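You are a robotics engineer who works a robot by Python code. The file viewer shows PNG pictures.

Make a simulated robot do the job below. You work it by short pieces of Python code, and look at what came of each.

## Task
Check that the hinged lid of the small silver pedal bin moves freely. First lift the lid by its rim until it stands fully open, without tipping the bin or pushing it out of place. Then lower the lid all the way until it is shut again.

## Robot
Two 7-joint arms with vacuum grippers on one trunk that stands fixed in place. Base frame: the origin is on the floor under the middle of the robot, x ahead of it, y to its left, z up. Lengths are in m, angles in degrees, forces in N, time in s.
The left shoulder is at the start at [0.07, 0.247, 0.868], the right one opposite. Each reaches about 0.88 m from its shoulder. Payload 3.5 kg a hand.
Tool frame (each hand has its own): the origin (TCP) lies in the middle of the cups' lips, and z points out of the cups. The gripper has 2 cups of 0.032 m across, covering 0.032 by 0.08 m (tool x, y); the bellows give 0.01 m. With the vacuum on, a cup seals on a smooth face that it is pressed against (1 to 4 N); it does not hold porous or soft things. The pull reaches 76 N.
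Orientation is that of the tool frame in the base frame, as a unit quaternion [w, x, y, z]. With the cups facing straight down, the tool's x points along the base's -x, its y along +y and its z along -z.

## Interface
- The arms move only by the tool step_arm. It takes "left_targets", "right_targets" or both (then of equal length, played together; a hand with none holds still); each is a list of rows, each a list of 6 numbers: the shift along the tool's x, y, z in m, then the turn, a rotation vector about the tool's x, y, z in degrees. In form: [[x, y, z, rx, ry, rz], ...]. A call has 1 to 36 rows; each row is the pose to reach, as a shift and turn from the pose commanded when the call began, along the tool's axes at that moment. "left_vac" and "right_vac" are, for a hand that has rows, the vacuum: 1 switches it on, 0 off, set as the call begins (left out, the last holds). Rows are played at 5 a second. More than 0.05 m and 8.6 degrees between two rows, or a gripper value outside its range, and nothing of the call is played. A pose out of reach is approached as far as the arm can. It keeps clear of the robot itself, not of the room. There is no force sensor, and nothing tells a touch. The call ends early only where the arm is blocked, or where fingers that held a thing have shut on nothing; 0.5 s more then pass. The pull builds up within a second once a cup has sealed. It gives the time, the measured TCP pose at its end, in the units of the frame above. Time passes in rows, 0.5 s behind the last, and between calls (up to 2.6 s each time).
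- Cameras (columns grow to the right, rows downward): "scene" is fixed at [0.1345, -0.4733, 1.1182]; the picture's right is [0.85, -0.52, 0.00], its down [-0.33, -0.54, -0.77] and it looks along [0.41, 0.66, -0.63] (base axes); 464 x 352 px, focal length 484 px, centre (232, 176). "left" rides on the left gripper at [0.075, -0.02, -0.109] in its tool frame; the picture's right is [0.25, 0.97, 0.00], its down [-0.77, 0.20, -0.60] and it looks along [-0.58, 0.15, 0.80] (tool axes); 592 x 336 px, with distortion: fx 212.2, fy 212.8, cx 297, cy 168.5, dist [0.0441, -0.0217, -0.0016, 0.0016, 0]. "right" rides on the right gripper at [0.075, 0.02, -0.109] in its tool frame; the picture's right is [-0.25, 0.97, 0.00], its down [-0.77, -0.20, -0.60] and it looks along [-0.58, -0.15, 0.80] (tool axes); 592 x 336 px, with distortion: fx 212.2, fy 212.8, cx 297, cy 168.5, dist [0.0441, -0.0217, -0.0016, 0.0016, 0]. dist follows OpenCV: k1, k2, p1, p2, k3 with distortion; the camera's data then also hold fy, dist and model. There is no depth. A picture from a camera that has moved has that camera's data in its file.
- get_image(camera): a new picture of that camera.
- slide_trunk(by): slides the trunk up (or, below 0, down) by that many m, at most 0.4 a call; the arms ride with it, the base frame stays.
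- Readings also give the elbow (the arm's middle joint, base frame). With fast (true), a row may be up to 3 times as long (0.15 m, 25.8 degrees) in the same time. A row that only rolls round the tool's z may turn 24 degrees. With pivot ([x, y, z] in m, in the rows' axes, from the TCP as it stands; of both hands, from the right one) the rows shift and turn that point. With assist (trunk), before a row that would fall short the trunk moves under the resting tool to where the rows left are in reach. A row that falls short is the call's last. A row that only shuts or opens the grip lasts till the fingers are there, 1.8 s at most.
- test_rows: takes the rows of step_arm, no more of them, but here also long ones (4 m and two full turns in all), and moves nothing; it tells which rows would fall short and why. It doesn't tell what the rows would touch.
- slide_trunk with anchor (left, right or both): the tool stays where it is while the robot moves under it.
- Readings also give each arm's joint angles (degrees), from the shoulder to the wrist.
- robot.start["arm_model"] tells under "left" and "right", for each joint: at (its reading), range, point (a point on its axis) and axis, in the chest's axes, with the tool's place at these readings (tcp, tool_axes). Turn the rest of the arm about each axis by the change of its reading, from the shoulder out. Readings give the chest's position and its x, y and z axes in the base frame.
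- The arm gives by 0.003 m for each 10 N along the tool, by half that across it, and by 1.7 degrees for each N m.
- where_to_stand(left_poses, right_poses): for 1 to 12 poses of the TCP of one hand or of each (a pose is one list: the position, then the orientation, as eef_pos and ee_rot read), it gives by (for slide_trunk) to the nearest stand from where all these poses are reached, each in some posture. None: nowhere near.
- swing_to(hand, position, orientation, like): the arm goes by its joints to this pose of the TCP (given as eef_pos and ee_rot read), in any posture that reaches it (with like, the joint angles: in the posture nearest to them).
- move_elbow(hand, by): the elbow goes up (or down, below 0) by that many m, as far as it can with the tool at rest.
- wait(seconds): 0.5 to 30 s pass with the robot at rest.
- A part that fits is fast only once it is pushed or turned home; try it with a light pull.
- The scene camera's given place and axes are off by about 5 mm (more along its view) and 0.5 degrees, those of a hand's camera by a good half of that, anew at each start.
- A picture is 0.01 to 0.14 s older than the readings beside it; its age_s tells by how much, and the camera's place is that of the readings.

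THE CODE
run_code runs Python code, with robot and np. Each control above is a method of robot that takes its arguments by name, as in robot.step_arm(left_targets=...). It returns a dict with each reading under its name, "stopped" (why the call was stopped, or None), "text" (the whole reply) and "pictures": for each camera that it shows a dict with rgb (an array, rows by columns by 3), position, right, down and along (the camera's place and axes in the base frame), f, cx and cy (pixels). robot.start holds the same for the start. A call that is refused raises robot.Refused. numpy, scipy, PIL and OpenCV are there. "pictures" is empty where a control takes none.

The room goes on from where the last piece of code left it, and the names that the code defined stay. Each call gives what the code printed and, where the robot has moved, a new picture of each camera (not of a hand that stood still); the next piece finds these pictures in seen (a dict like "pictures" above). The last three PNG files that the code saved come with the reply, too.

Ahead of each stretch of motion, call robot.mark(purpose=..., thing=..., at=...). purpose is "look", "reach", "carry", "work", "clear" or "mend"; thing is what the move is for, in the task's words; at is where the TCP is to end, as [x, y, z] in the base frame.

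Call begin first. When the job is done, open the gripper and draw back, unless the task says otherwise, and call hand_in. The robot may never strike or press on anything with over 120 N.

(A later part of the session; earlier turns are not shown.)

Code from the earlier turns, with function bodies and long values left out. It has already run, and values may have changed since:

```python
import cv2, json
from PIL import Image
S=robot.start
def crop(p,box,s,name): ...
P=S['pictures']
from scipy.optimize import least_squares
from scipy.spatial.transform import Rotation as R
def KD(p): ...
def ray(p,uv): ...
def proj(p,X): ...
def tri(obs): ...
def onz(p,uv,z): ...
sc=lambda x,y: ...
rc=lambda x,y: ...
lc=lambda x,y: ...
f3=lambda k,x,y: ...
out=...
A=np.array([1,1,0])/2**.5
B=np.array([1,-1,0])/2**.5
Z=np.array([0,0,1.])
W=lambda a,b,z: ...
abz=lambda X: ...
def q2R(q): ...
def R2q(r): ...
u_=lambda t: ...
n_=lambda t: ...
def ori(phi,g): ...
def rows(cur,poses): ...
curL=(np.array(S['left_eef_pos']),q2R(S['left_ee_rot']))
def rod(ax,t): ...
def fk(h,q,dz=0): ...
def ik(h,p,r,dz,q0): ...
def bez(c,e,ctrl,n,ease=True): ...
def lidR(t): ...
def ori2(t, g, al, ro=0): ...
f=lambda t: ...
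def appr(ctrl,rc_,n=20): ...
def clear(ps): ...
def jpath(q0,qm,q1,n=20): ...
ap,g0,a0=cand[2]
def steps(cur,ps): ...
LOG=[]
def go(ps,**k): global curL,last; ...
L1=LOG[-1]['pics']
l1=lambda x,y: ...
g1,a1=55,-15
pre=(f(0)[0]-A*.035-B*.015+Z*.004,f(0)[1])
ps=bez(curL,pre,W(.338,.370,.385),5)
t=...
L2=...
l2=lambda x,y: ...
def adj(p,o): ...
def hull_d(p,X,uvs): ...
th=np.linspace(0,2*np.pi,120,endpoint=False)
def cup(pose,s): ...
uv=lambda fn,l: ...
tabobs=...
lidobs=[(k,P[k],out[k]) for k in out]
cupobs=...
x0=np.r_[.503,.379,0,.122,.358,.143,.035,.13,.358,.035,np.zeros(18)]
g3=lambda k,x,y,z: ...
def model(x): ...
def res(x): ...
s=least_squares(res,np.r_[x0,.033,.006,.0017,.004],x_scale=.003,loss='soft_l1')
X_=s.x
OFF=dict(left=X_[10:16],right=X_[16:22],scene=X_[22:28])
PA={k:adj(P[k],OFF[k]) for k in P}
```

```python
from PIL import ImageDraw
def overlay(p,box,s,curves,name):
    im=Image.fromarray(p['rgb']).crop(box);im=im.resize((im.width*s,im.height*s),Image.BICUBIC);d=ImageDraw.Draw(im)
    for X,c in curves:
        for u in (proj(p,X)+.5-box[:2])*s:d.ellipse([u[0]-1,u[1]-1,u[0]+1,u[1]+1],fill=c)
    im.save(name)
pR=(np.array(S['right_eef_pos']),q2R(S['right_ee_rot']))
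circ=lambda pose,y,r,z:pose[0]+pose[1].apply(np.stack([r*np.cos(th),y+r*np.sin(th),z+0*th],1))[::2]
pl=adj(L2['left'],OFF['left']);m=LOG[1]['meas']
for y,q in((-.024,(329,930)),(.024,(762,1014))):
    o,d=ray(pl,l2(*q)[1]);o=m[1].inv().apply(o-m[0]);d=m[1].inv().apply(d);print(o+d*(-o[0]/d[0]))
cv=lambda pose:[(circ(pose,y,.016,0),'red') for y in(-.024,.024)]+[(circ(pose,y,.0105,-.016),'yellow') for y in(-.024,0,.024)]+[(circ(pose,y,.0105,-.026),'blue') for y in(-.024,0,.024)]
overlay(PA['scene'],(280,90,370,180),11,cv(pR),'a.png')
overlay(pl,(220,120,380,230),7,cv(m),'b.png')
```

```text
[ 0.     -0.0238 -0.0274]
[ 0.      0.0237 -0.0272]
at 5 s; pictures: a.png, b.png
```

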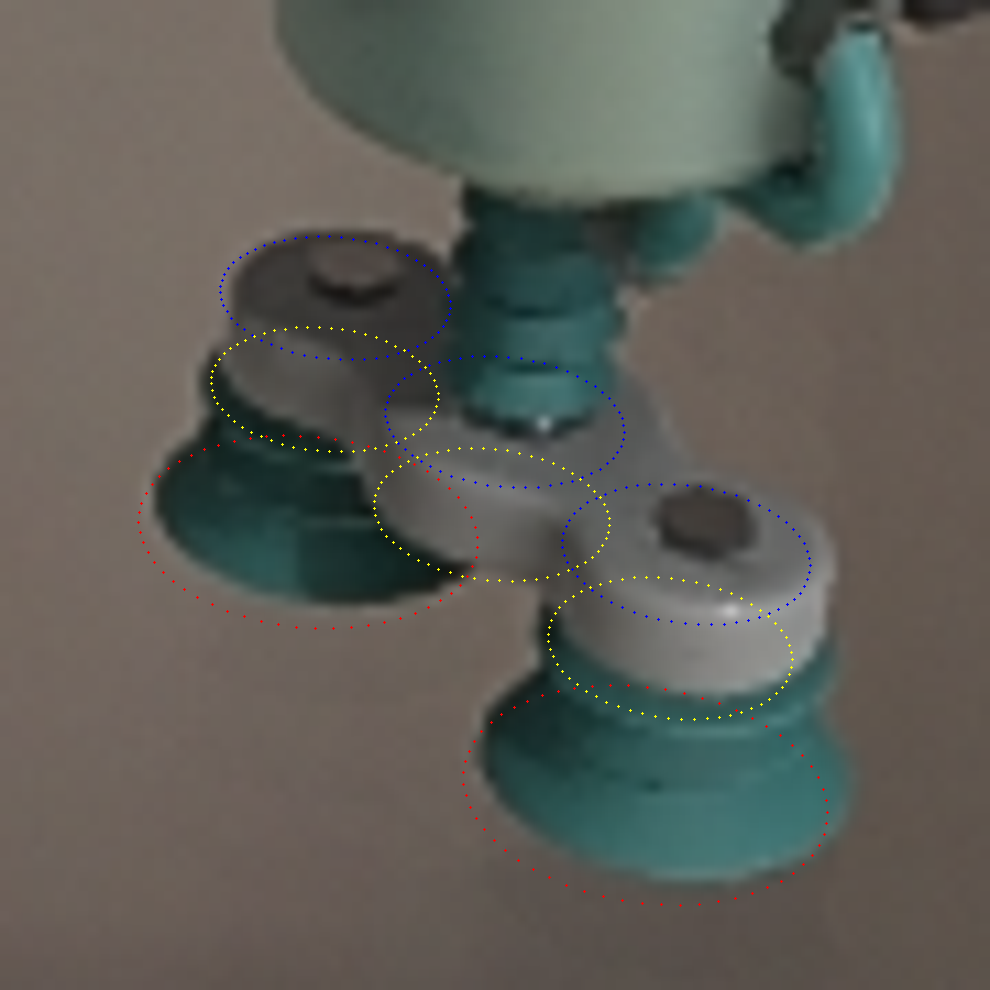

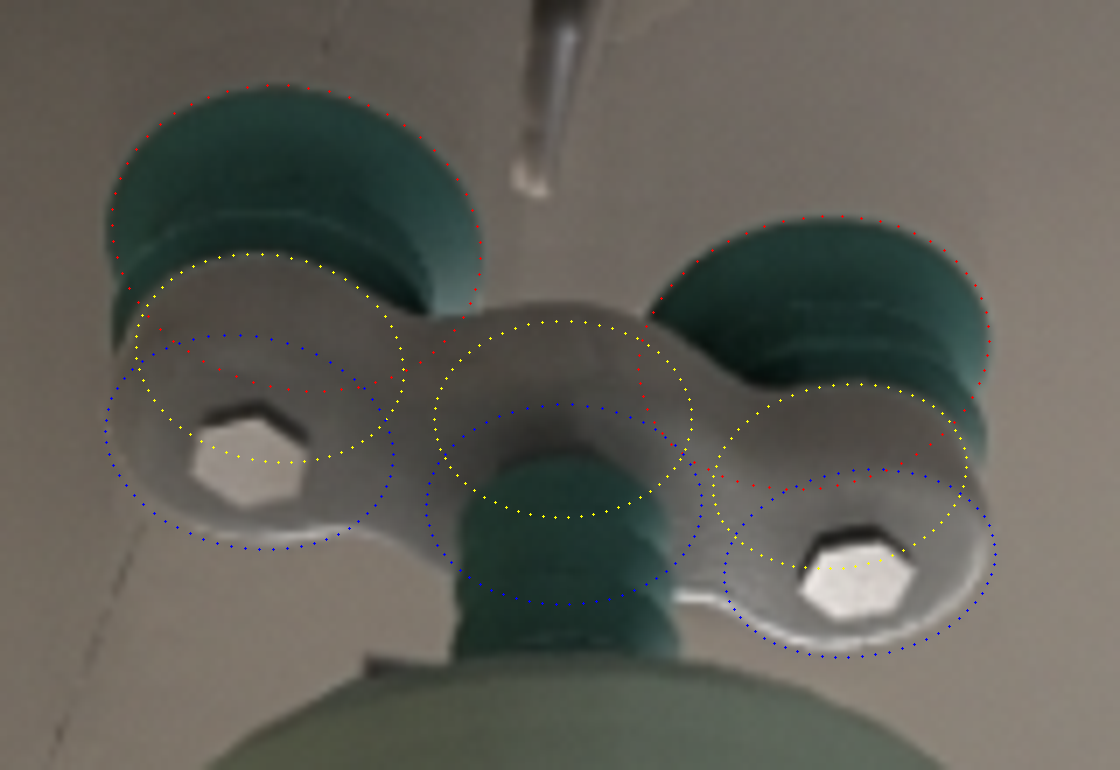

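```python
curL=(curL[0]+W(.0012,.0004,.0014),curL[1])
H=W(.629,.383,.350);bo=-.0235
def f(t,r=.256,h=.002):
    return (H-u_(t)*r+n_(t)*h+B*bo,ori2(t,g0+(g1-g0)*t/100,a0+(a1-a0)*t/100))
r0=f(0)[1]
ps=[(W(.344,.357,.356),r0),(W(.352,.357,.3525),r0),(W(.361,.358,.352),r0),(W(.368,.359,.352),r0),f(0)]
robot.mark(purpose='reach',thing='rim of the pedal bin lid',at=list(map(float,f(0)[0])))
go(ps)
lid0,tab0,_,_=model(X_)
def rot(X,t,Hh=None):
    Hh=H if Hh is None else Hh
    return Hh+R.from_rotvec(-B*np.radians(t)).apply(X-Hh)
def show(t,name='a.png',box=(190,20,430,230)):
    l=LOG[-1];overlay(adj(l['pics']['left'],OFF['left']),box,5,[(rot(tab0,t),'yellow'),(rot(lid0[40:80],t),'cyan'),(cup(l['meas'],1)[::3],'red'),(cup(l['meas'],-1)[::3],'red')],name)
show(0)
```

```text
clock: 6.6
left_eef_pos: [0.5147, 0.0064, 0.3533]
left_ee_rot: [0.446, 0.55, 0.55, 0.443]
left_joint angles: [59.8, -14.4, 33.8, 66.2, 50.4, 88.4, -75.9]
left_elbow: [0.3522, 0.1427, 0.6763]
right_eef_pos: [0.4243, -0.1749, 0.825]
right_ee_rot: [0.0, 0.001, 1.0, 0.0]
right_joint angles: [168.9, 3.1, 17.0, 121.8, 9.3, -48.0, 9.3]
right_elbow: [0.1694, -0.2586, 1.2121]
left joints allow a turn about the tool's z of: [40.0, -360.0]
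trunk travel left (down, up): [-0.364, 0.476]
chest position: [-0.0002, 0.0008, 0.868]
chest axes: [[1.0, -0.0006, 0.0], [0.0006, 1.0, 0.0005], [0.0, -0.0005, 1.0]]
cmd [0.373  0.3595 0.352 ] meas [0.3685 0.3594 0.3533] rot err [ 0.111  -0.1889 -0.153 ]
at 7 s; pictures: scene, left, a.png
```

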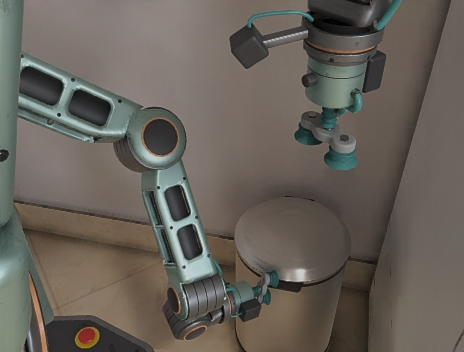

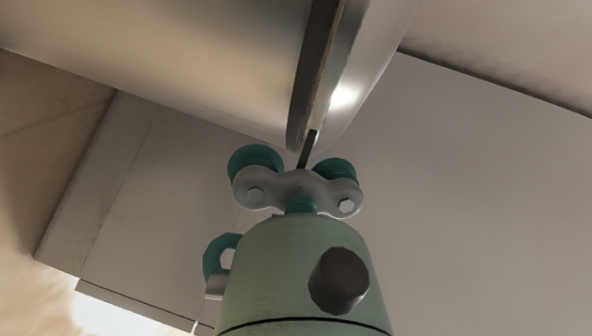

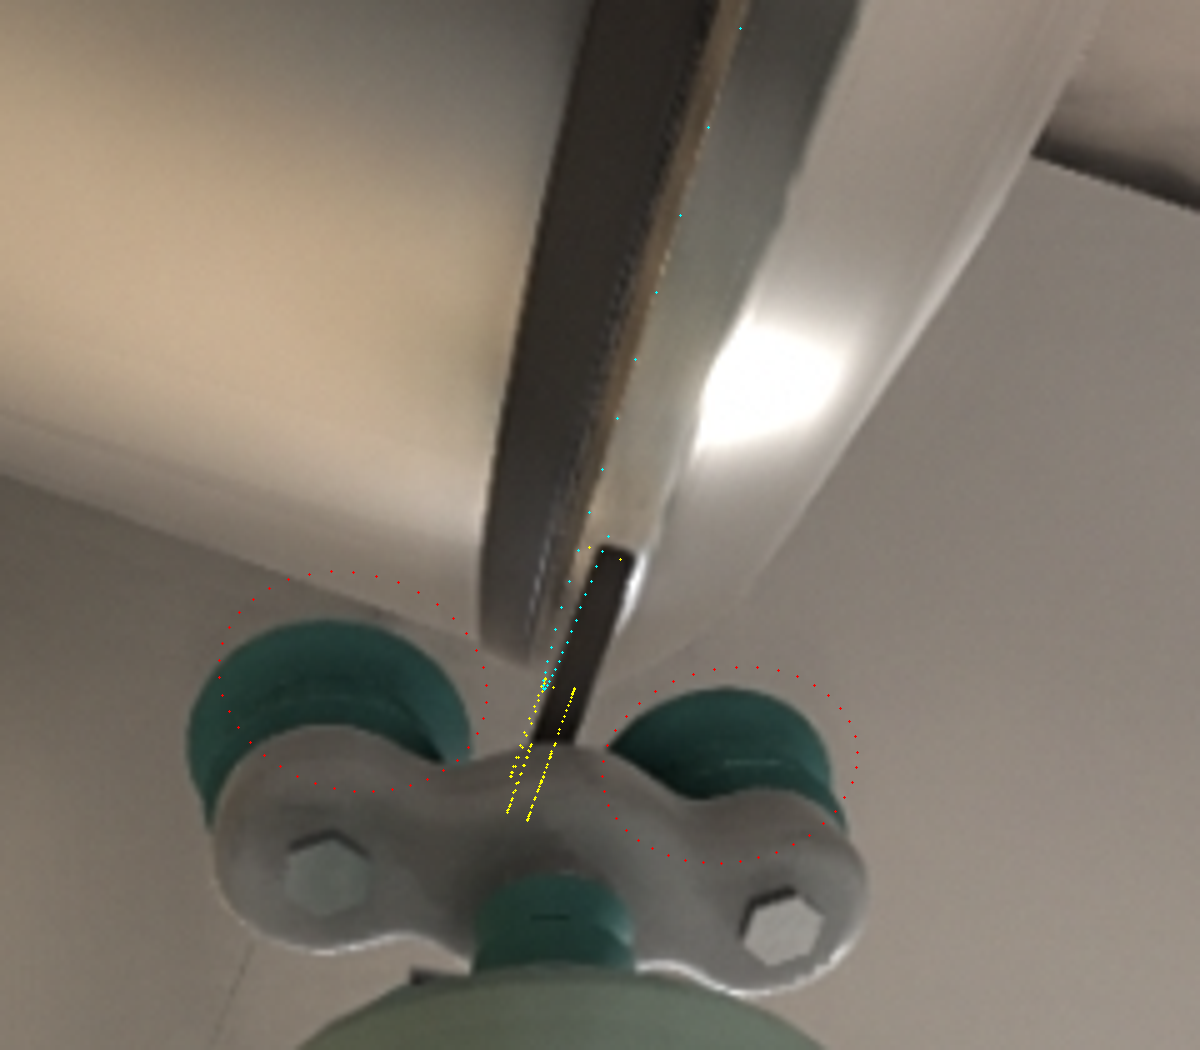

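```python
L3=LOG[-1]['pics'];m=LOG[-1]['meas'];pl=adj(L3['left'],OFF['left'])
l3=lambda x,y:(L3['left'],np.array([190+x/5-.5,20+y/5-.5]))
co=[(-1,uv(l3,[(188,745),(215,672),(265,632),(330,620),(395,640),(445,688),(469,745)])),(1,uv(l3,[(612,745),(660,704),(725,688),(785,705),(820,745),(830,780)]))]
def hp(x):
    r=R.from_rotvec(x[3:]);return (m[0]+m[1].apply(x[:3]),m[1]*r)
def rs(x):
    h=hp(x)
    return np.r_[np.concatenate([hull_d(pl,cup(h,s_),u) for s_,u in co]),(proj(pl,h[0]+h[1].apply([[0,-.0238,-.0273],[0,.0238,-.0273]]))-uv(l3,[(328,878),(783,930)])).ravel()]
s=least_squares(rs,np.zeros(6),x_scale=.003);print(s.x[:3],np.degrees(s.x[3:]),s.fun.round(1))
h=hp(s.x);print('head',abz(h[0]))
T_=h[1].inv().apply(tab0-h[0]);print('tab in head frame, deepest',T_[T_[:,2].argmin()])
for s_ in(-1,1):
    c=cup(h,s_);d=np.linalg.norm((c-W(.505,.383,0))[:,:2],axis=1);print(s_,d.min(),abz(c[d.argmin()]))
def side(ps,box,s,name):
    ims=[np.array(Image.fromarray(p['rgb']).crop(box).resize(((box[2]-box[0])*s,(box[3]-box[1])*s),Image.BICUBIC)) for p in ps]
    d=np.clip(128+3*(ims[1].astype(int)-ims[0]),0,255).astype(np.uint8)
    Image.fromarray(np.hstack([ims[1],d])).save(name)
side([P['scene'],L3['scene']],(210,180,380,352),5,'a.png')
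side([P['right'],L3['right']],(320,10,490,160),5,'b.png')
```

```text
[-0.0043 -0.0012 -0.0045] [  5.9922 -13.9465  -0.8528] [-0.1 -0.2  0.4  0.4 -0.3 -0.8  0.5 -0.1  0.2  0.1 -0.1 -0.2  0.3 -0.3
  0.   0.1 -0.1]
head [0.3621 0.3591 0.353 ]
tab in head frame, deepest [ 0.0066  0.0002 -0.0068]
-1 0.1389040850566816 [0.3707 0.3474 0.3345]
1 0.12608282988029682 [0.3815 0.3578 0.3801]
at 7 s; pictures: a.png, b.png
```

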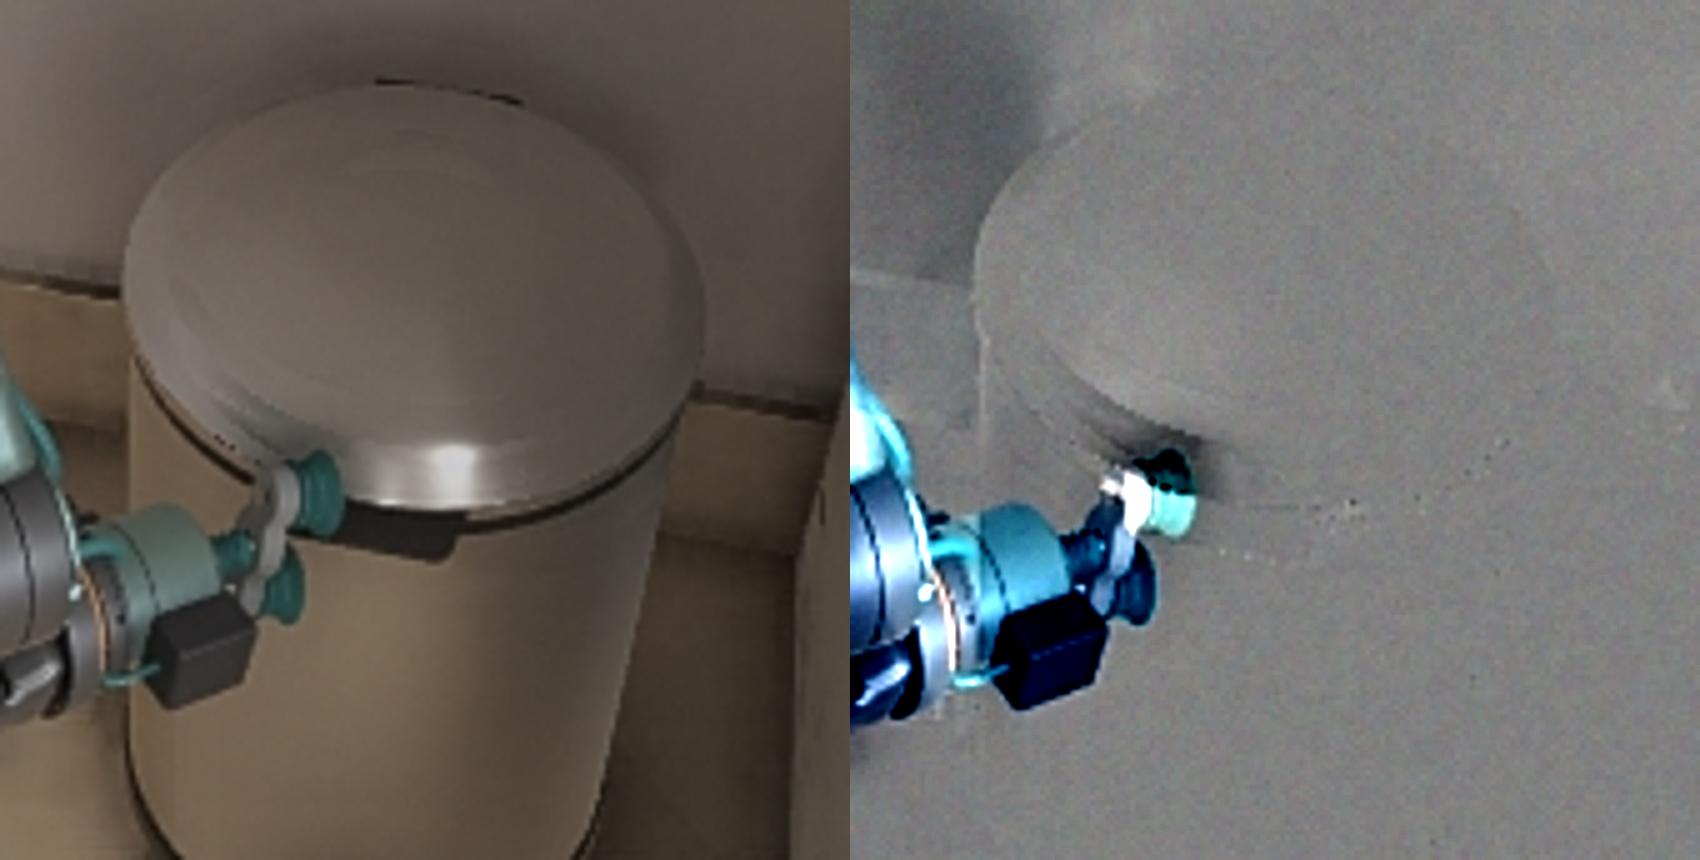

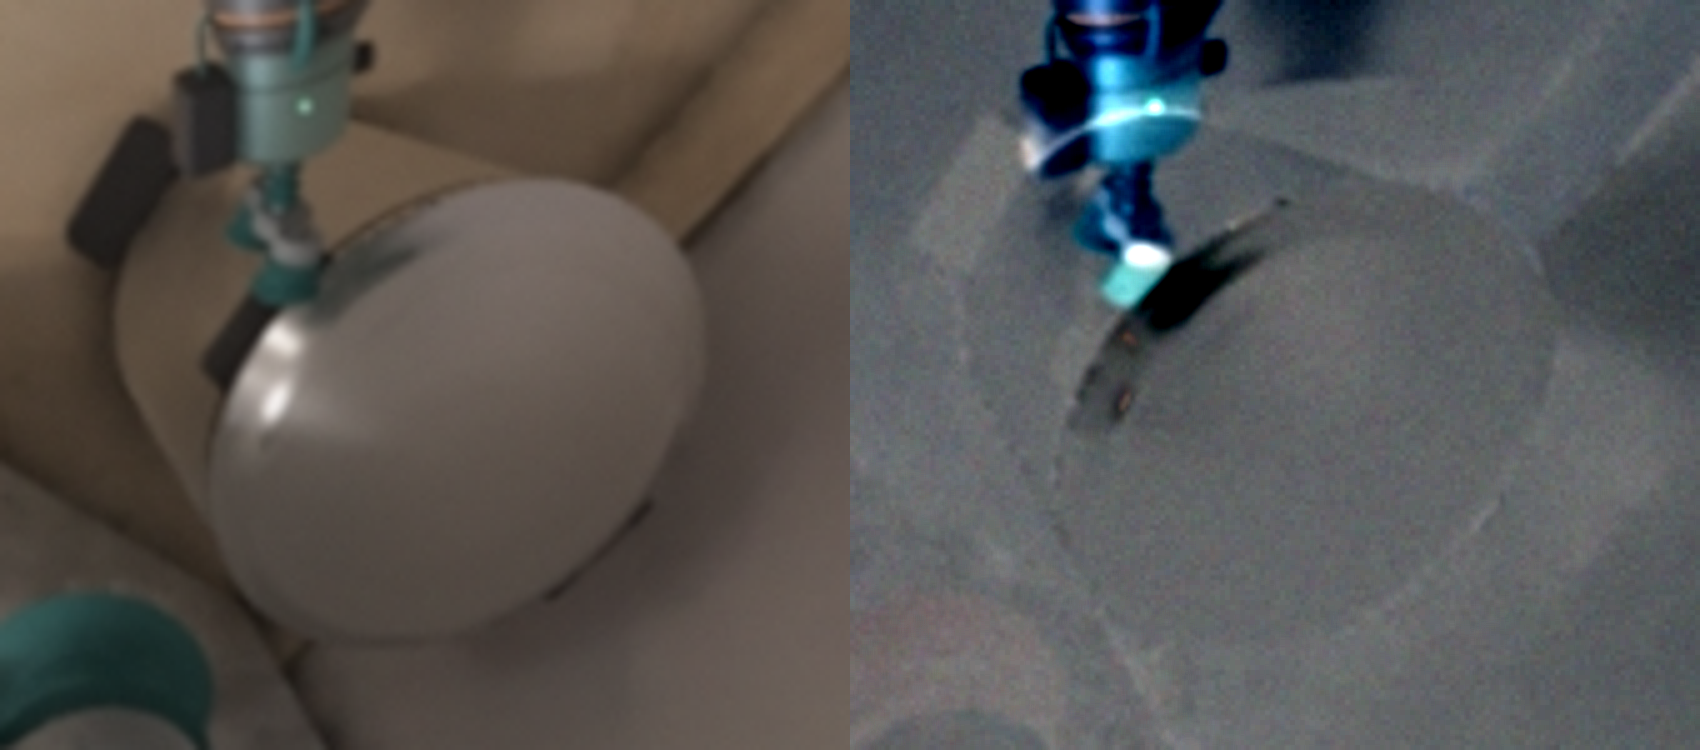

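```python
def camR(p):return R.from_matrix(np.stack([p['right'],p['down'],p['along']],1))
m0=(np.array(S['left_eef_pos']),q2R(S['left_ee_rot']))
cp=m0[1].inv().apply(P['left']['position']-m0[0]);cr=m0[1].inv()*camR(P['left']);print(cp)
def tcp_of(p):
    r=camR(p)*cr.inv();return(p['position']-r.apply(cp),r)
for l in LOG:
    t=tcp_of(l['pics']['left']);print(abz(l['cmd'][0]),abz(l['meas'][0]),abz(t[0]),(l['cmd'][1].inv()*t[1]).as_rotvec(degrees=True));l['meas']=t
pn=robot.get_image(camera='left')['pictures']['left'];print(abz(tcp_of(pn)[0]),abz(tcp_of(seen['left'])[0]))
s=least_squares(res,X_,x_scale=.003,loss='soft_l1');X_=s.x
print(X_[:10],X_[28:],'\n',X_[10:28].reshape(3,6))
OFF=dict(left=X_[10:16],right=X_[16:22],scene=X_[22:28]);lid0,tab0,_,_=model(X_)
print('tip a',X_[0]-X_[5],'lid edge',X_[0]-X_[3],'hinge back',X_[0]+X_[7])
m=LOG[-1]['meas'];pl=adj(L3['left'],OFF['left'])
s=least_squares(rs,np.zeros(6),x_scale=.003);print(s.x[:3],np.degrees(s.x[3:]),s.fun.round(1))
h=hp(s.x);print('head',abz(h[0]))
LOG[-1]['pics']['left']=pn;LOG[-1]['meas']=tcp_of(pn);show(0)
```

```text
[ 0.0749 -0.0196 -0.11  ]
[0.3597 0.3831 0.4228] [0.3588 0.3828 0.4249] [0.359  0.3849 0.4253] [-0.1883 -0.2134  0.1532]
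[0.337 0.357 0.361] [0.3388 0.3576 0.3624] [0.3362 0.3564 0.3628] [-0.0171 -0.177   0.0225]
[0.373  0.3595 0.352 ] [0.3685 0.3594 0.3533] [0.368  0.3603 0.3538] [ 0.0358 -0.3554 -0.2326]
[0.368  0.3603 0.3538] [0.368  0.3603 0.3538]
[0.5036 0.3829 0.0003 0.1244 0.3533 0.1439 0.0396 0.1227 0.3569 0.0343] [0.0337 0.0061 0.0019 0.004 ] 
 [[-0.0012 -0.0022  0.0006 -0.0035 -0.0014 -0.0065]
 [-0.0023  0.0023 -0.0021 -0.0072 -0.001   0.0027]
 [-0.001  -0.0037  0.0071 -0.0018 -0.001   0.0021]]
tip a 0.3597054637944713 lid edge 0.37919633490061366 hinge back 0.6262807638223284
[-0.0044 -0.0019 -0.0071] [  6.0895 -13.4534  -0.7305] [-0.1 -0.2  0.4  0.4 -0.3 -0.8  0.5 -0.1  0.2  0.1 -0.1 -0.2  0.3 -0.3
  0.   0.1 -0.1]
head [0.3597 0.3582 0.3535]
at 7 s; pictures: a.png
```

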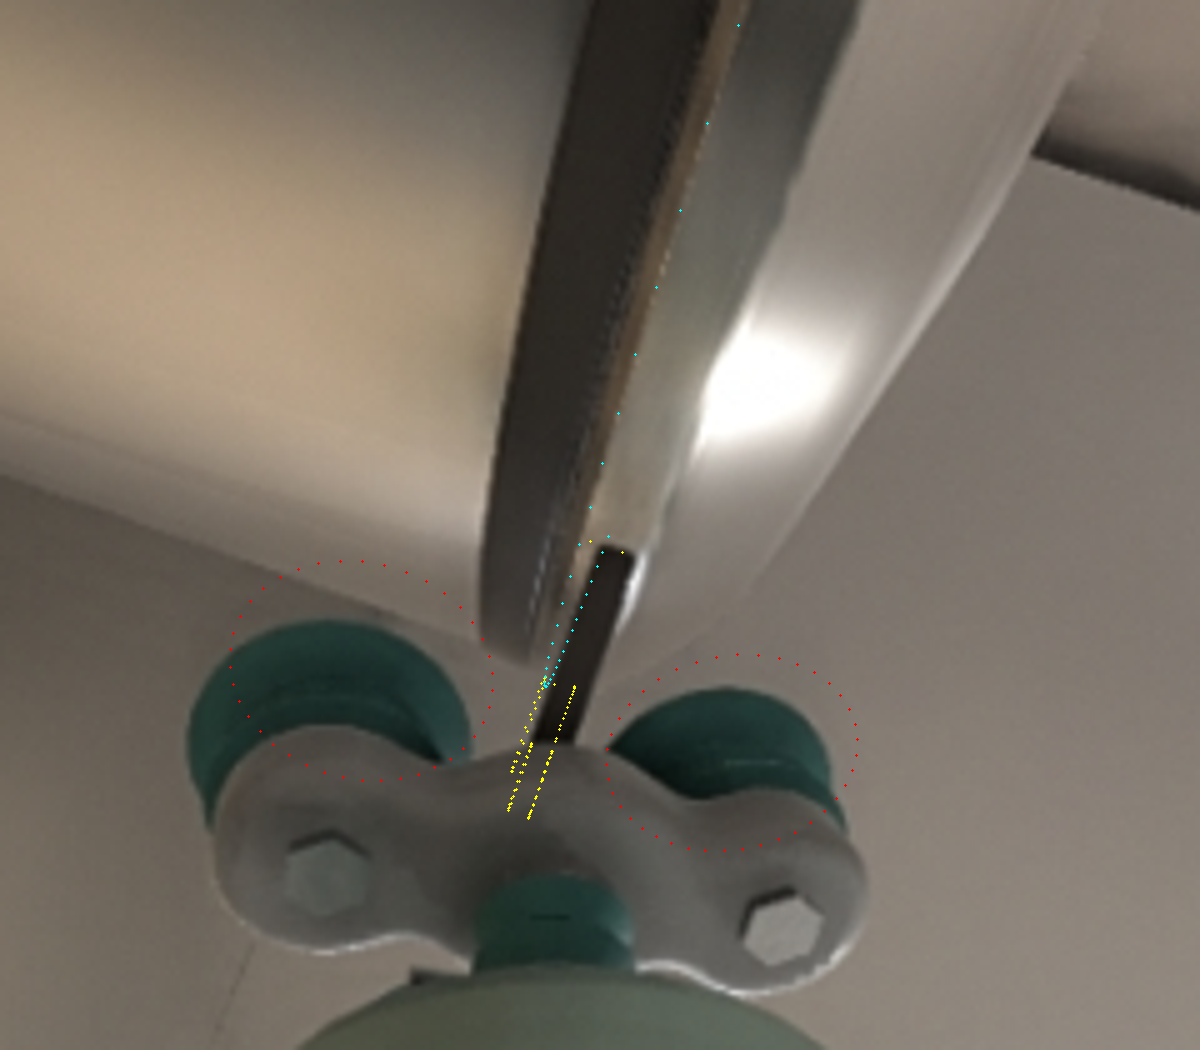

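```python
ps=[(W(.362,.357,.3525),r0),(W(.361,.346,.3525),r0),(W(.3655,.349,.3525),r0),(W(.3695,.353,.3525),r0)]
robot.mark(purpose='mend',thing='rim of the pedal bin lid',at=list(map(float,ps[-1][0])))
go(ps)
LOG[-1]['meas']=tcp_of(LOG[-1]['pics']['left']);print(abz(LOG[-1]['meas'][0]));show(0)
```

```text
clock: 7.8
left_eef_pos: [0.5088, 0.0106, 0.3536]
left_ee_rot: [0.446, 0.55, 0.549, 0.443]
left_joint angles: [59.6, -13.3, 35.0, 68.0, 51.6, 90.3, -75.6]
left_elbow: [0.3552, 0.1469, 0.6743]
right_eef_pos: [0.4242, -0.1745, 0.8251]
right_ee_rot: [0.0, 0.001, 1.0, 0.0]
right_joint angles: [168.9, 3.1, 17.0, 121.9, 9.3, -48.0, 9.3]
right_elbow: [0.1694, -0.2586, 1.2121]
left joints allow a turn about the tool's z of: [50.0, -360.0]
trunk travel left (down, up): [-0.364, 0.476]
chest position: [-0.0002, 0.0012, 0.868]
chest axes: [[1.0, 0.0001, 0.0001], [-0.0001, 1.0, 0.0], [-0.0001, 0.0, 1.0]]
cmd [0.3695 0.353  0.3525] meas [0.3673 0.3523 0.3536] rot err [ 0.06 -0.24 -0.09]
[0.3671 0.3533 0.3541]
at 8 s; pictures: scene, left, a.png
```

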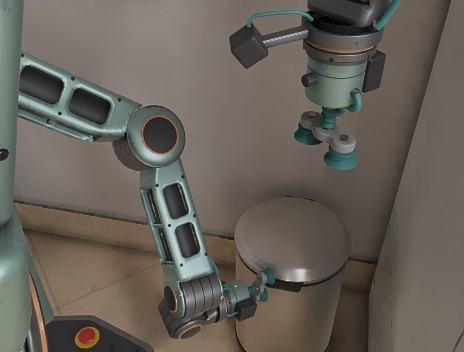

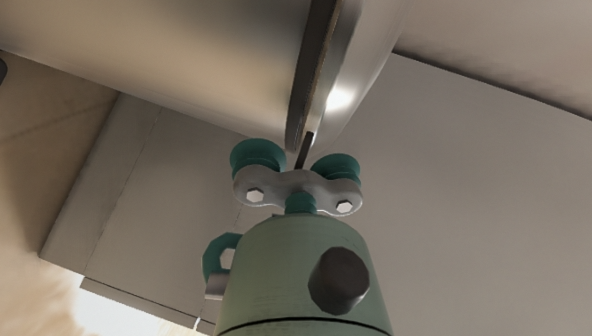

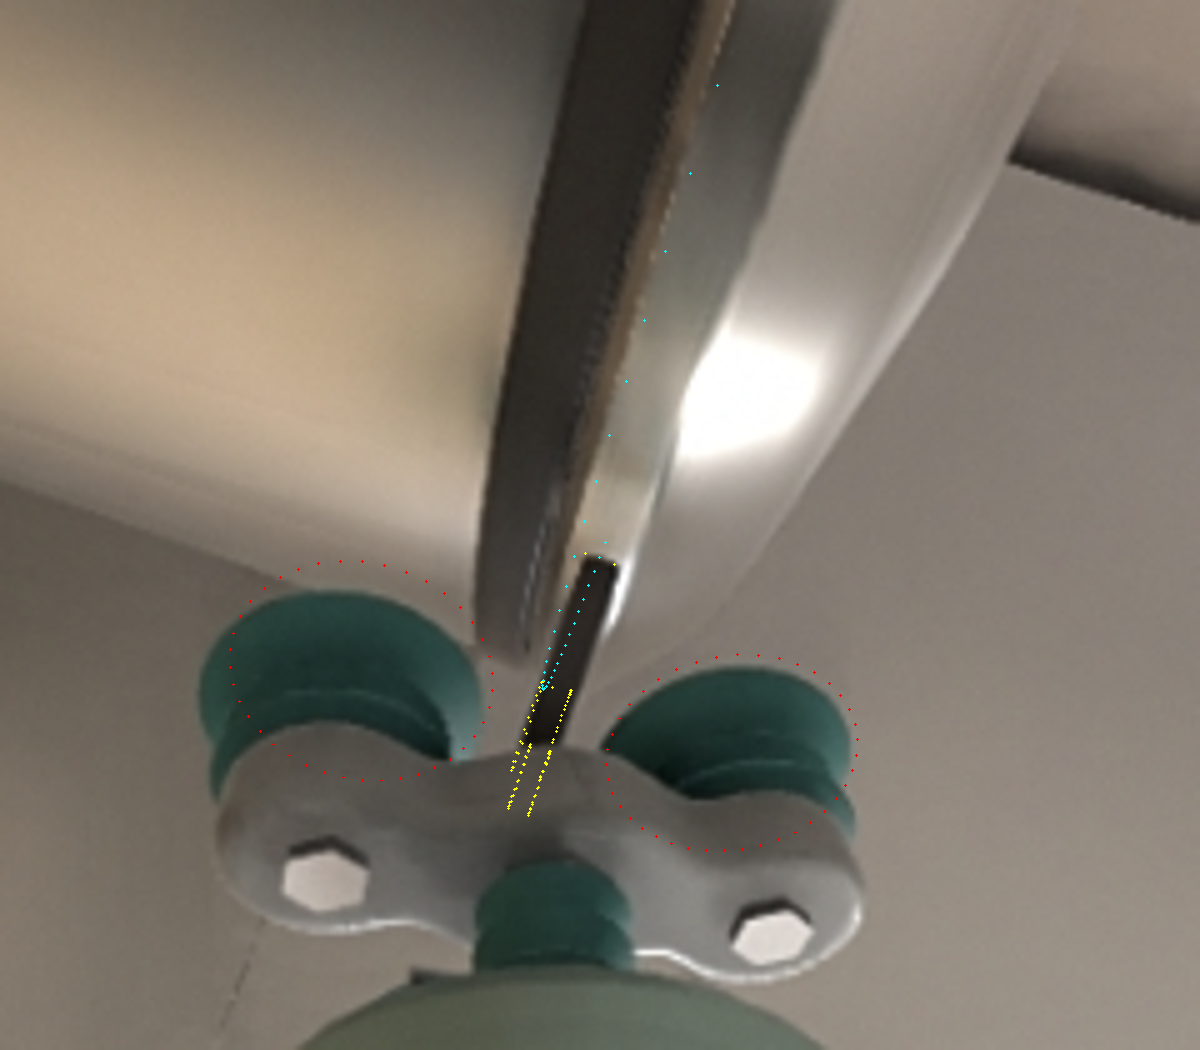

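```python
def headfit(p,co,bolts):
    m=tcp_of(p);pl=adj(p,OFF['left'])
    hp=lambda x:(m[0]+m[1].apply(x[:3]),m[1]*R.from_rotvec(x[3:]))
    def rs(x):
        h=hp(x)
        return np.r_[np.concatenate([hull_d(pl,cup(h,s_),u) for s_,u in co]),(proj(pl,h[0]+h[1].apply([[0,-.024,-.0273],[0,.024,-.0273]]))-bolts).ravel()]
    s=least_squares(rs,np.zeros(6),x_scale=.003);print(s.x[:3],np.degrees(s.x[3:]),np.abs(s.fun).max().round(1),abz(hp(s.x)[0]));return hp(s.x)
headfit(L2['left'],cupobs,uv(l2,[(329,930),(762,1014)]))
headfit(L3['left'],co,uv(l3,[(328,878),(783,930)]))
L4=LOG[-1]['pics']
h=headfit(L4['left'],[(-1,uv(l3,[(198,700),(222,638),(275,601),(335,590),(405,610),(455,655),(481,715)])),(1,uv(l3,[(606,742),(655,692),(740,666),(805,680),(840,710),(851,750)]))],uv(l3,[(325,882),(771,938)]))
T_=h[1].inv().apply(tab0-h[0]);print('tab deepest',T_[T_[:,2].argmin()],'box corner',h[1].inv().apply(W(.36,.343,.3533)-h[0]))
```

```text
[ 0.     -0.      0.0001] [0.4574 0.4974 0.1374] 0.8 [0.3363 0.3565 0.3628]
[-0.0044 -0.0019 -0.0069] [  6.2305 -13.1798  -0.6412] 0.9 [0.3598 0.3584 0.3534]
[ 0.0001 -0.0016 -0.0049] [ 4.8685  1.437  -0.3993] 1.0 [0.3635 0.3496 0.3536]
tab deepest [-0.0024  0.0014 -0.0009] box corner [ 0.0023 -0.0023 -0.0067]
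at 8 s; pictures: none, as the robot has not moved
```

```python
H=W(.6285,.383,.3505);CO=W(.0014,0,-.0008)   # CO: commanded minus true
def wori(yaw,pit):return ori2(0,yaw,pit)
def fin(t,yaw,pit,r=.258,h=.001,b=-.008):
    Rr=wori(yaw,pit);n=Rr.inv().apply(n_(t));d=n[:2]/np.linalg.norm(n[:2])
    c=np.array([.016*d[0],.024+.016*d[1],0])
    return (H-u_(t)*r+n_(t)*h+B*b-Rr.apply(c)+CO,Rr)
def F(t,**k):
    s=np.clip(t/85,0,1)
    return fin(t,45+(yE-45)*s,10+(pE-10)*s,**{'b':-.012*(1-s),**k})
for yE,pE in((20,15),(10,15),(0,15),(0,8)):
    e=F(0,h=-.005)
    mend=[(W(.358,.346,.350),r0),(W(.349,.345,.333),wori(45,11)),(W(.348,.350,.312),e[1]),(W(.356,.358,abz(e[0])[2]),e[1]),e]
    ps=mend+[F(t) for t in list(range(0,101,10))+list(range(90,-1,-10))]+[e,mend[2]]
    print(yE,pE,abz(e[0]),robot.test_rows(left_targets=rows(curL,ps))['text'])
    print(robot.test_rows(left_targets=rows(curL,ps[:16]+[fin(90,0,.1),fin(80,0,-9.9),fin(72,0,-10)]+ps[19:]))['text'])
c=cup((e[0]-CO,e[1]),1);print(np.linalg.norm((c-W(.5036,.383,0))[:,:2],axis=1).min(),abz(c[c[:,2].argmax()]))
```

```text
20 15 [0.367  0.3661 0.3053] every row is in reach
every row is in reach
10 15 [0.367  0.3661 0.3053] every row is in reach
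every row is in reach
0 15 [0.367  0.3661 0.3053] every row is in reach
every row is in reach
0 8 [0.367  0.3661 0.3053] every row is in reach
every row is in reach
0.1260097587736472 [0.3705 0.371  0.3455]
at 8 s; pictures: scene
```

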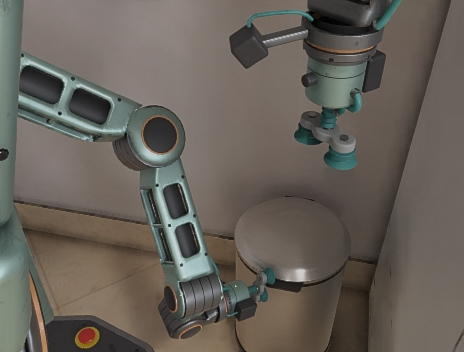

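```python
yE,pE=10,14
e=F(0,h=-.005)
mend=[(W(.356,.344,.352),r0),(W(.344,.342,.338),wori(45,11)),(W(.343,.347,.315),e[1]),(W(.348,.354,.3045),e[1]),(W(.359,.362,.3045),e[1]),e]
ps=mend+[F(t) for t in(0,2,5,9,14,19,23,25)]
print(steps(curL,ps))
robot.mark(purpose='mend',thing='rim of the pedal bin lid',at=list(map(float,e[0])))
go(mend)
robot.mark(purpose='work',thing='lid of the pedal bin',at=list(map(float,ps[-1][0])))
if last['stopped'] is None: go(ps[len(mend):])
LOG[-1]['meas']=tcp_of(LOG[-1]['pics']['left']);show(25,box=(200,20,440,230))
```

```text
(np.float64(0.0235584379787795), np.float64(2.0722238512870548))
clock: 10.3
left_eef_pos: [0.5184, -0.0008, 0.3061]
left_ee_rot: [0.456, 0.541, 0.542, 0.453]
left_joint angles: [52.8, -13.0, 23.9, 55.9, -3.3, 85.7, -120.0]
left_elbow: [0.3286, 0.155, 0.6384]
right_eef_pos: [0.4245, -0.1744, 0.8249]
right_ee_rot: [0.0, 0.001, 1.0, 0.0]
right_joint angles: [168.9, 3.1, 17.0, 121.9, 9.3, -48.0, 9.3]
right_elbow: [0.167, -0.2554, 1.2151]
left joints allow a turn about the tool's z of: [70.0, -250.0]
trunk travel left (down, up): [-0.364, 0.476]
chest position: [-0.0004, -0.0005, 0.8677]
chest axes: [[1.0, 0.0, -0.0002], [0.0, 1.0, 0.0001], [0.0002, -0.0001, 1.0]]
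cmd [0.367  0.3661 0.3053] meas [0.366  0.3671 0.3061] rot err [-0.0158 -0.1342 -0.2184]
clock: 12.2
left_eef_pos: [0.5366, 0.0095, 0.4208]
left_ee_rot: [0.407, 0.496, 0.595, 0.485]
left_joint angles: [65.2, -2.7, 45.2, 80.6, 3.0, 98.8, -129.1]
left_elbow: [0.3831, 0.2077, 0.7007]
right_eef_pos: [0.4246, -0.1744, 0.825]
right_ee_rot: [0.0, 0.001, 1.0, 0.0]
right_joint angles: [168.9, 3.1, 17.0, 121.8, 9.2, -48.0, 9.3]
right_elbow: [0.167, -0.2554, 1.2151]
left joints allow a turn about the tool's z of: [50.0, -310.0]
trunk travel left (down, up): [-0.364, 0.476]
chest position: [-0.0003, -0.0004, 0.8677]
chest axes: [[1.0, 0.0, -0.0002], [0.0, 1.0, 0.0], [0.0002, 0.0, 1.0]]
cmd [0.388  0.3734 0.4209] meas [0.3862 0.3727 0.4208] rot err [ 0.3013 -0.109  -0.1656]
at 12 s; pictures: scene, left, a.png
```

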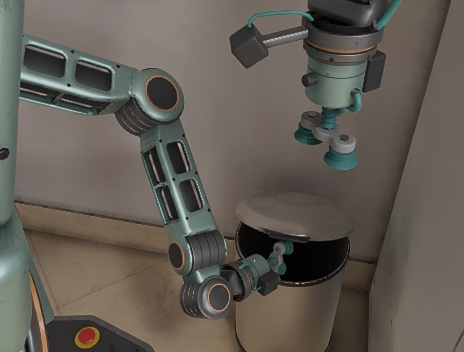

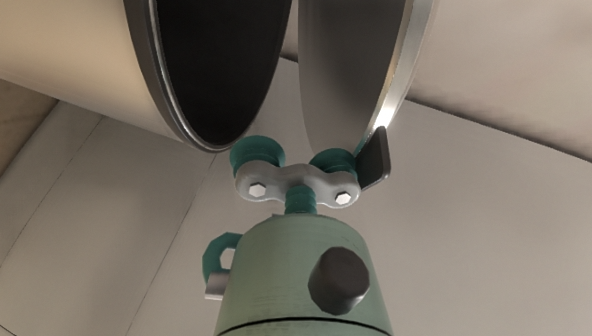

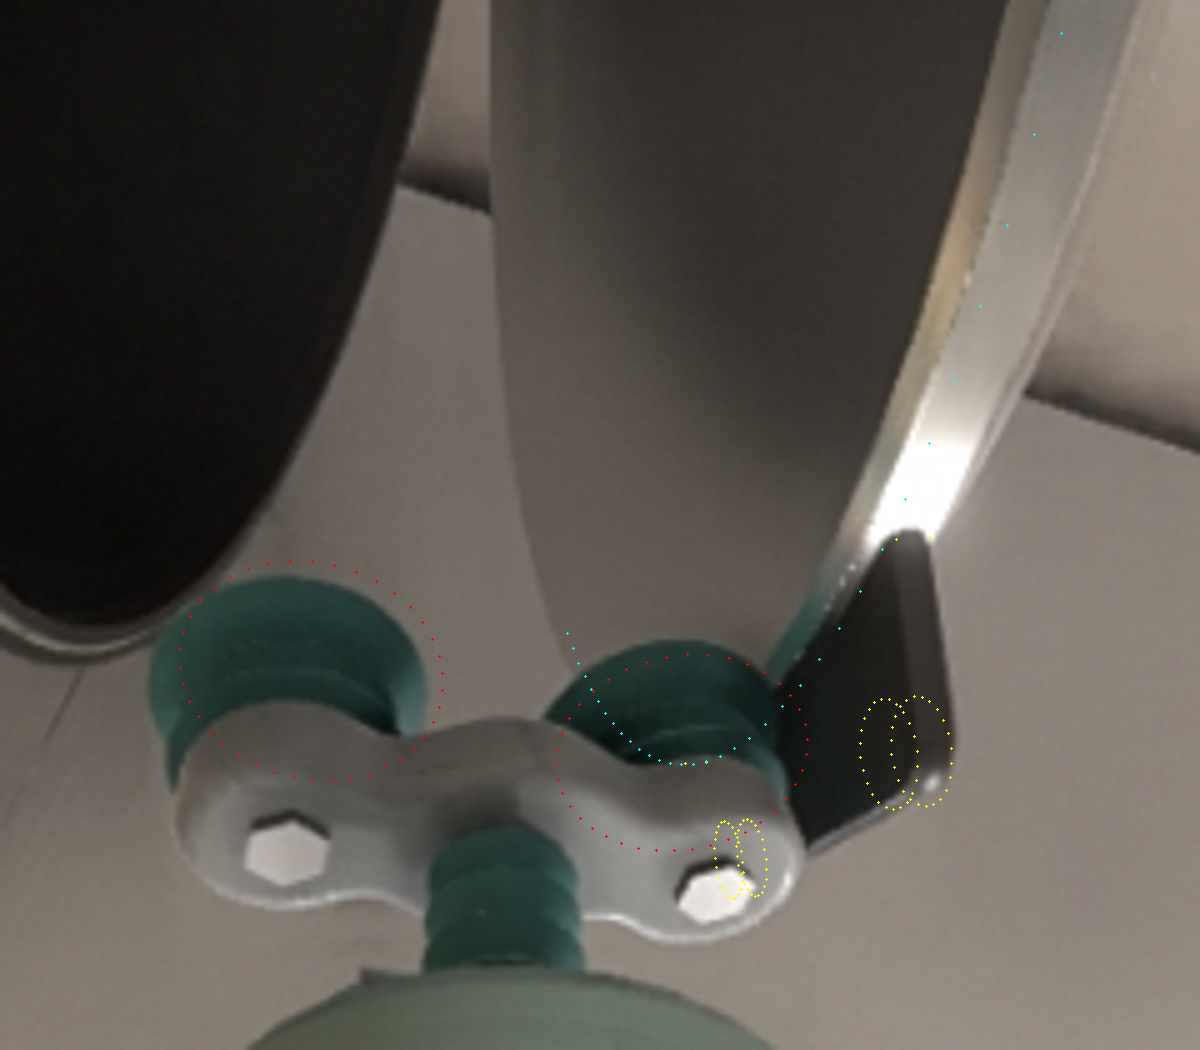

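```python
ps=[F(t) for t in(27,31,36,41,46,51,56,60,63,65)]
print(robot.test_rows(left_targets=rows(curL,ps))['text'])
robot.mark(purpose='work',thing='lid of the pedal bin',at=list(map(float,ps[-1][0])))
go(ps)
LOG[-1]['meas']=tcp_of(LOG[-1]['pics']['left']);show(65,box=(200,20,440,230))
side([P['scene'],LOG[-1]['pics']['scene']],(210,90,380,352),4,'b.png')
```

```text
every row is in reach
clock: 14.6
left_eef_pos: [0.6323, 0.0894, 0.5467]
left_ee_rot: [0.325, 0.41, 0.668, 0.529]
left_joint angles: [69.1, 13.4, 72.4, 87.6, 7.1, 101.6, -146.5]
left_elbow: [0.397, 0.299, 0.7363]
right_eef_pos: [0.4246, -0.1744, 0.8249]
right_ee_rot: [0.0, 0.001, 1.0, 0.0]
right_joint angles: [168.9, 3.1, 17.0, 121.8, 9.3, -48.0, 9.3]
right_elbow: [0.167, -0.2554, 1.2151]
left joints allow a turn about the tool's z of: [20.0, -310.0]
trunk travel left (down, up): [-0.364, 0.476]
chest position: [-0.0003, -0.0005, 0.8677]
chest axes: [[1.0, 0.0, -0.0002], [0.0, 1.0, 0.0001], [0.0002, -0.0001, 1.0]]
cmd [0.5114 0.3839 0.5465] meas [0.5103 0.3839 0.5467] rot err [ 0.1738  0.1263 -0.0542]
at 15 s; pictures: scene, left, a.png, b.png
```

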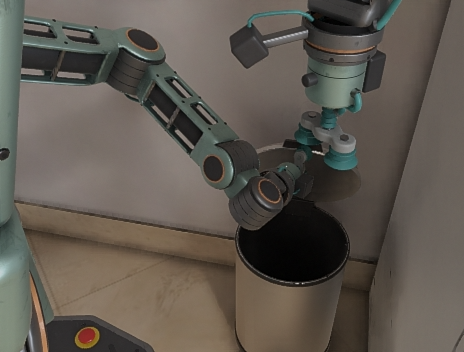

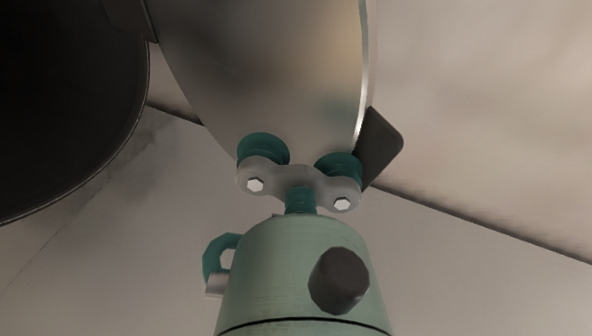

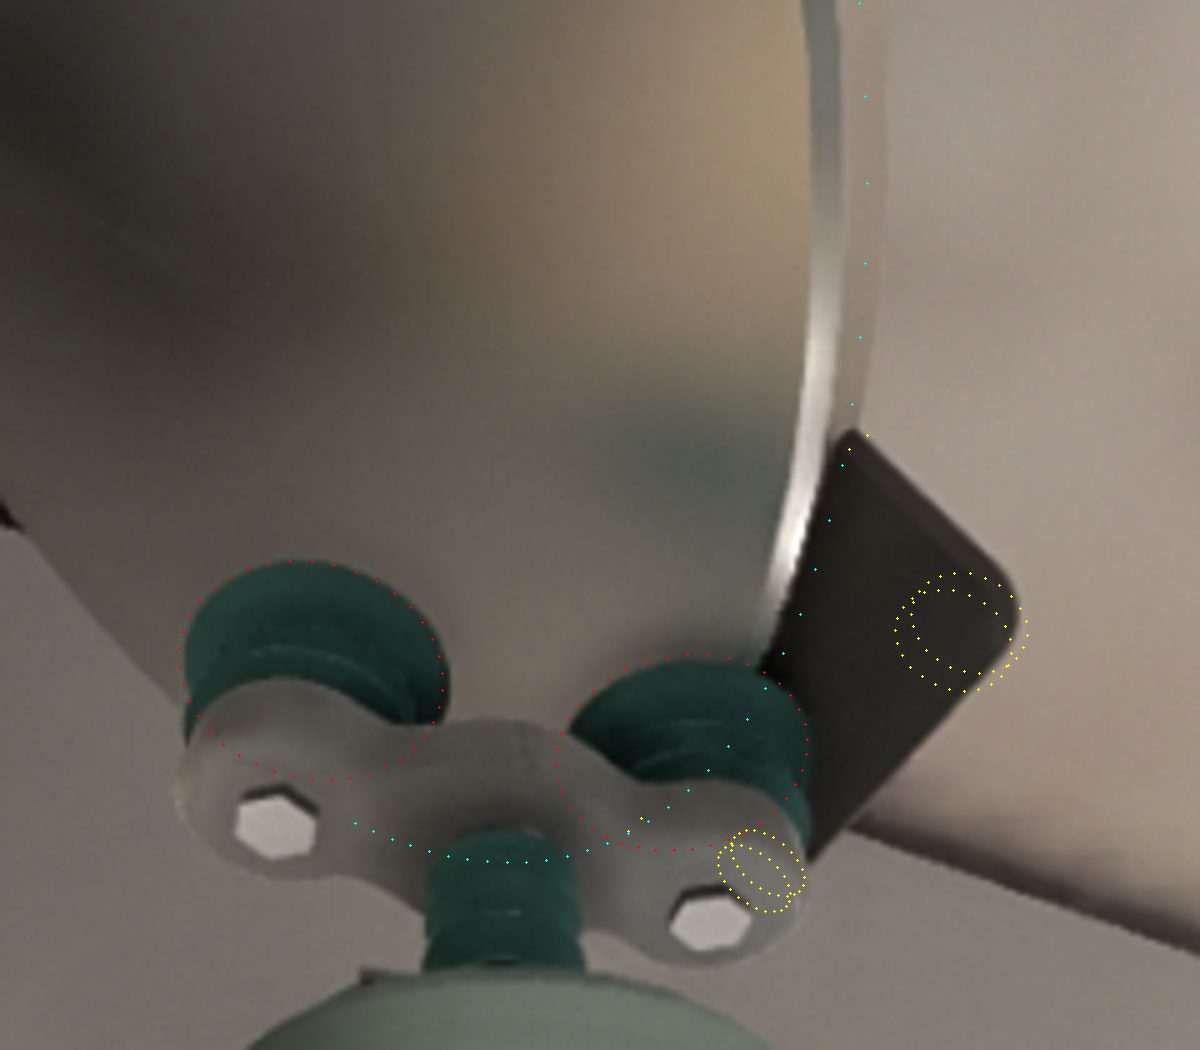

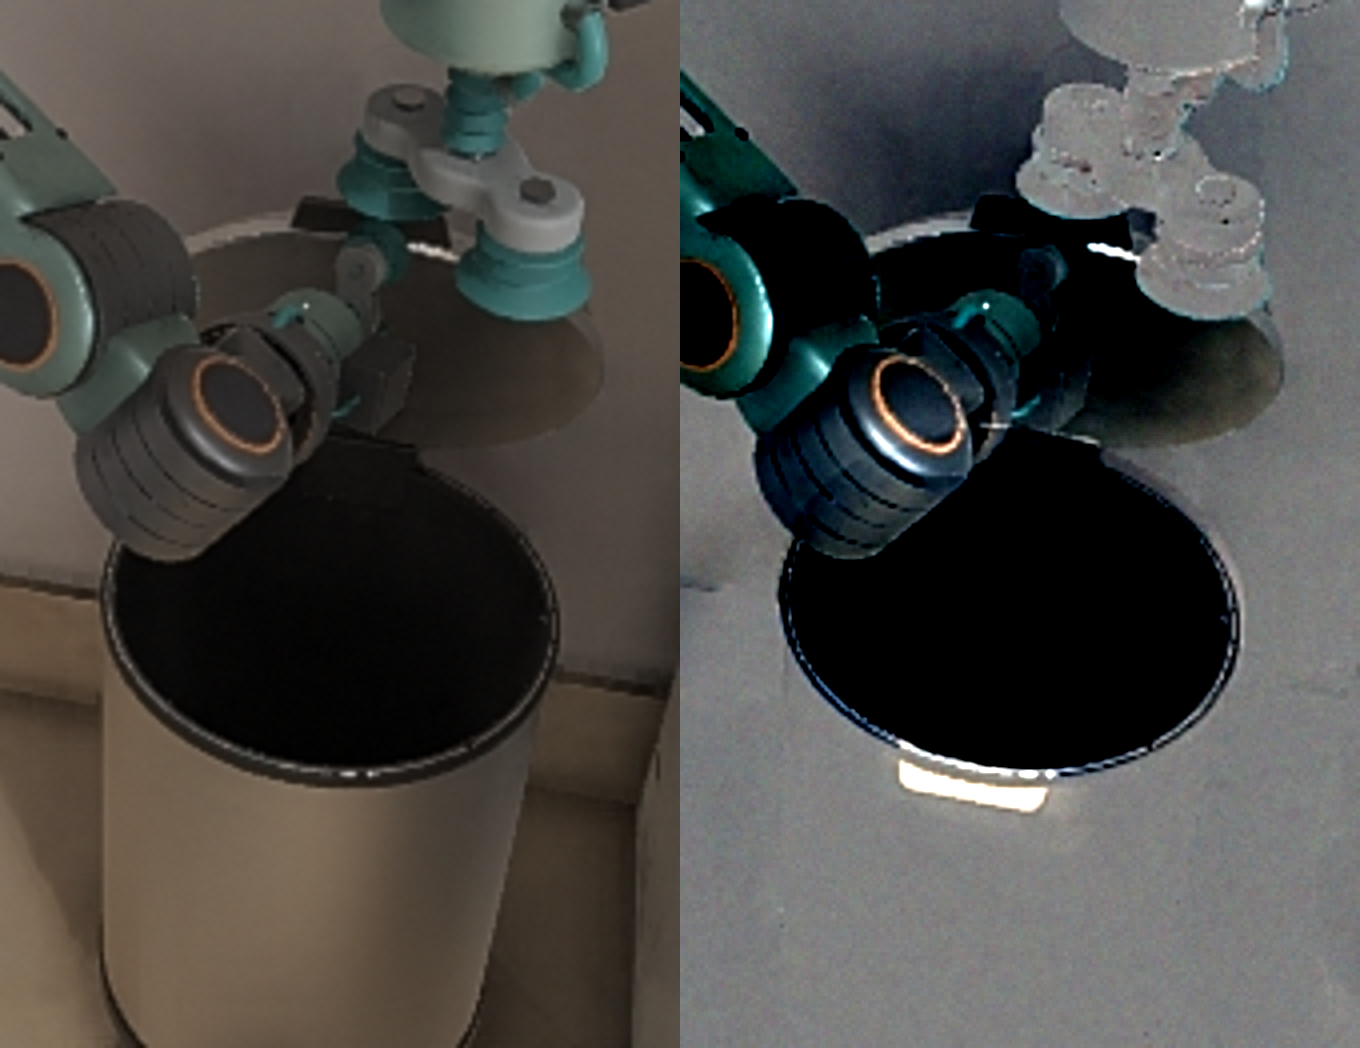

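```python
ps=[F(t) for t in(67,70.5,74,77,79.5,81,82)]
print(robot.test_rows(left_targets=rows(curL,ps))['text'])
robot.mark(purpose='work',thing='lid of the pedal bin',at=list(map(float,ps[-1][0])))
go(ps)
LOG[-1]['meas']=tcp_of(LOG[-1]['pics']['left']);show(82,box=(200,20,440,230))
side([LOG[-2]['pics']['scene'],LOG[-1]['pics']['scene']],(210,60,380,352),4,'b.png')
```

```text
every row is in reach
clock: 16.5
left_eef_pos: [0.687, 0.1379, 0.5682]
left_ee_rot: [0.291, 0.369, 0.696, 0.543]
left_joint angles: [68.8, 15.7, 80.4, 79.6, 8.2, 97.2, -150.7]
left_elbow: [0.3947, 0.3144, 0.7379]
right_eef_pos: [0.4246, -0.1745, 0.8249]
right_ee_rot: [0.0, 0.001, 1.0, 0.0]
right_joint angles: [168.9, 3.1, 17.0, 121.9, 9.3, -48.0, 9.3]
right_elbow: [0.167, -0.2554, 1.2151]
left joints allow a turn about the tool's z of: [50.0, -360.0]
trunk travel left (down, up): [-0.364, 0.476]
chest position: [-0.0003, -0.0006, 0.8677]
chest axes: [[1.0, 0.0, -0.0002], [0.0, 1.0, 0.0002], [0.0002, -0.0002, 1.0]]
cmd [0.5846 0.3881 0.5683] meas [0.5833 0.3883 0.5682] rot err [ 0.0877  0.1134 -0.2841]
at 16 s; pictures: scene, left, a.png, b.png
```

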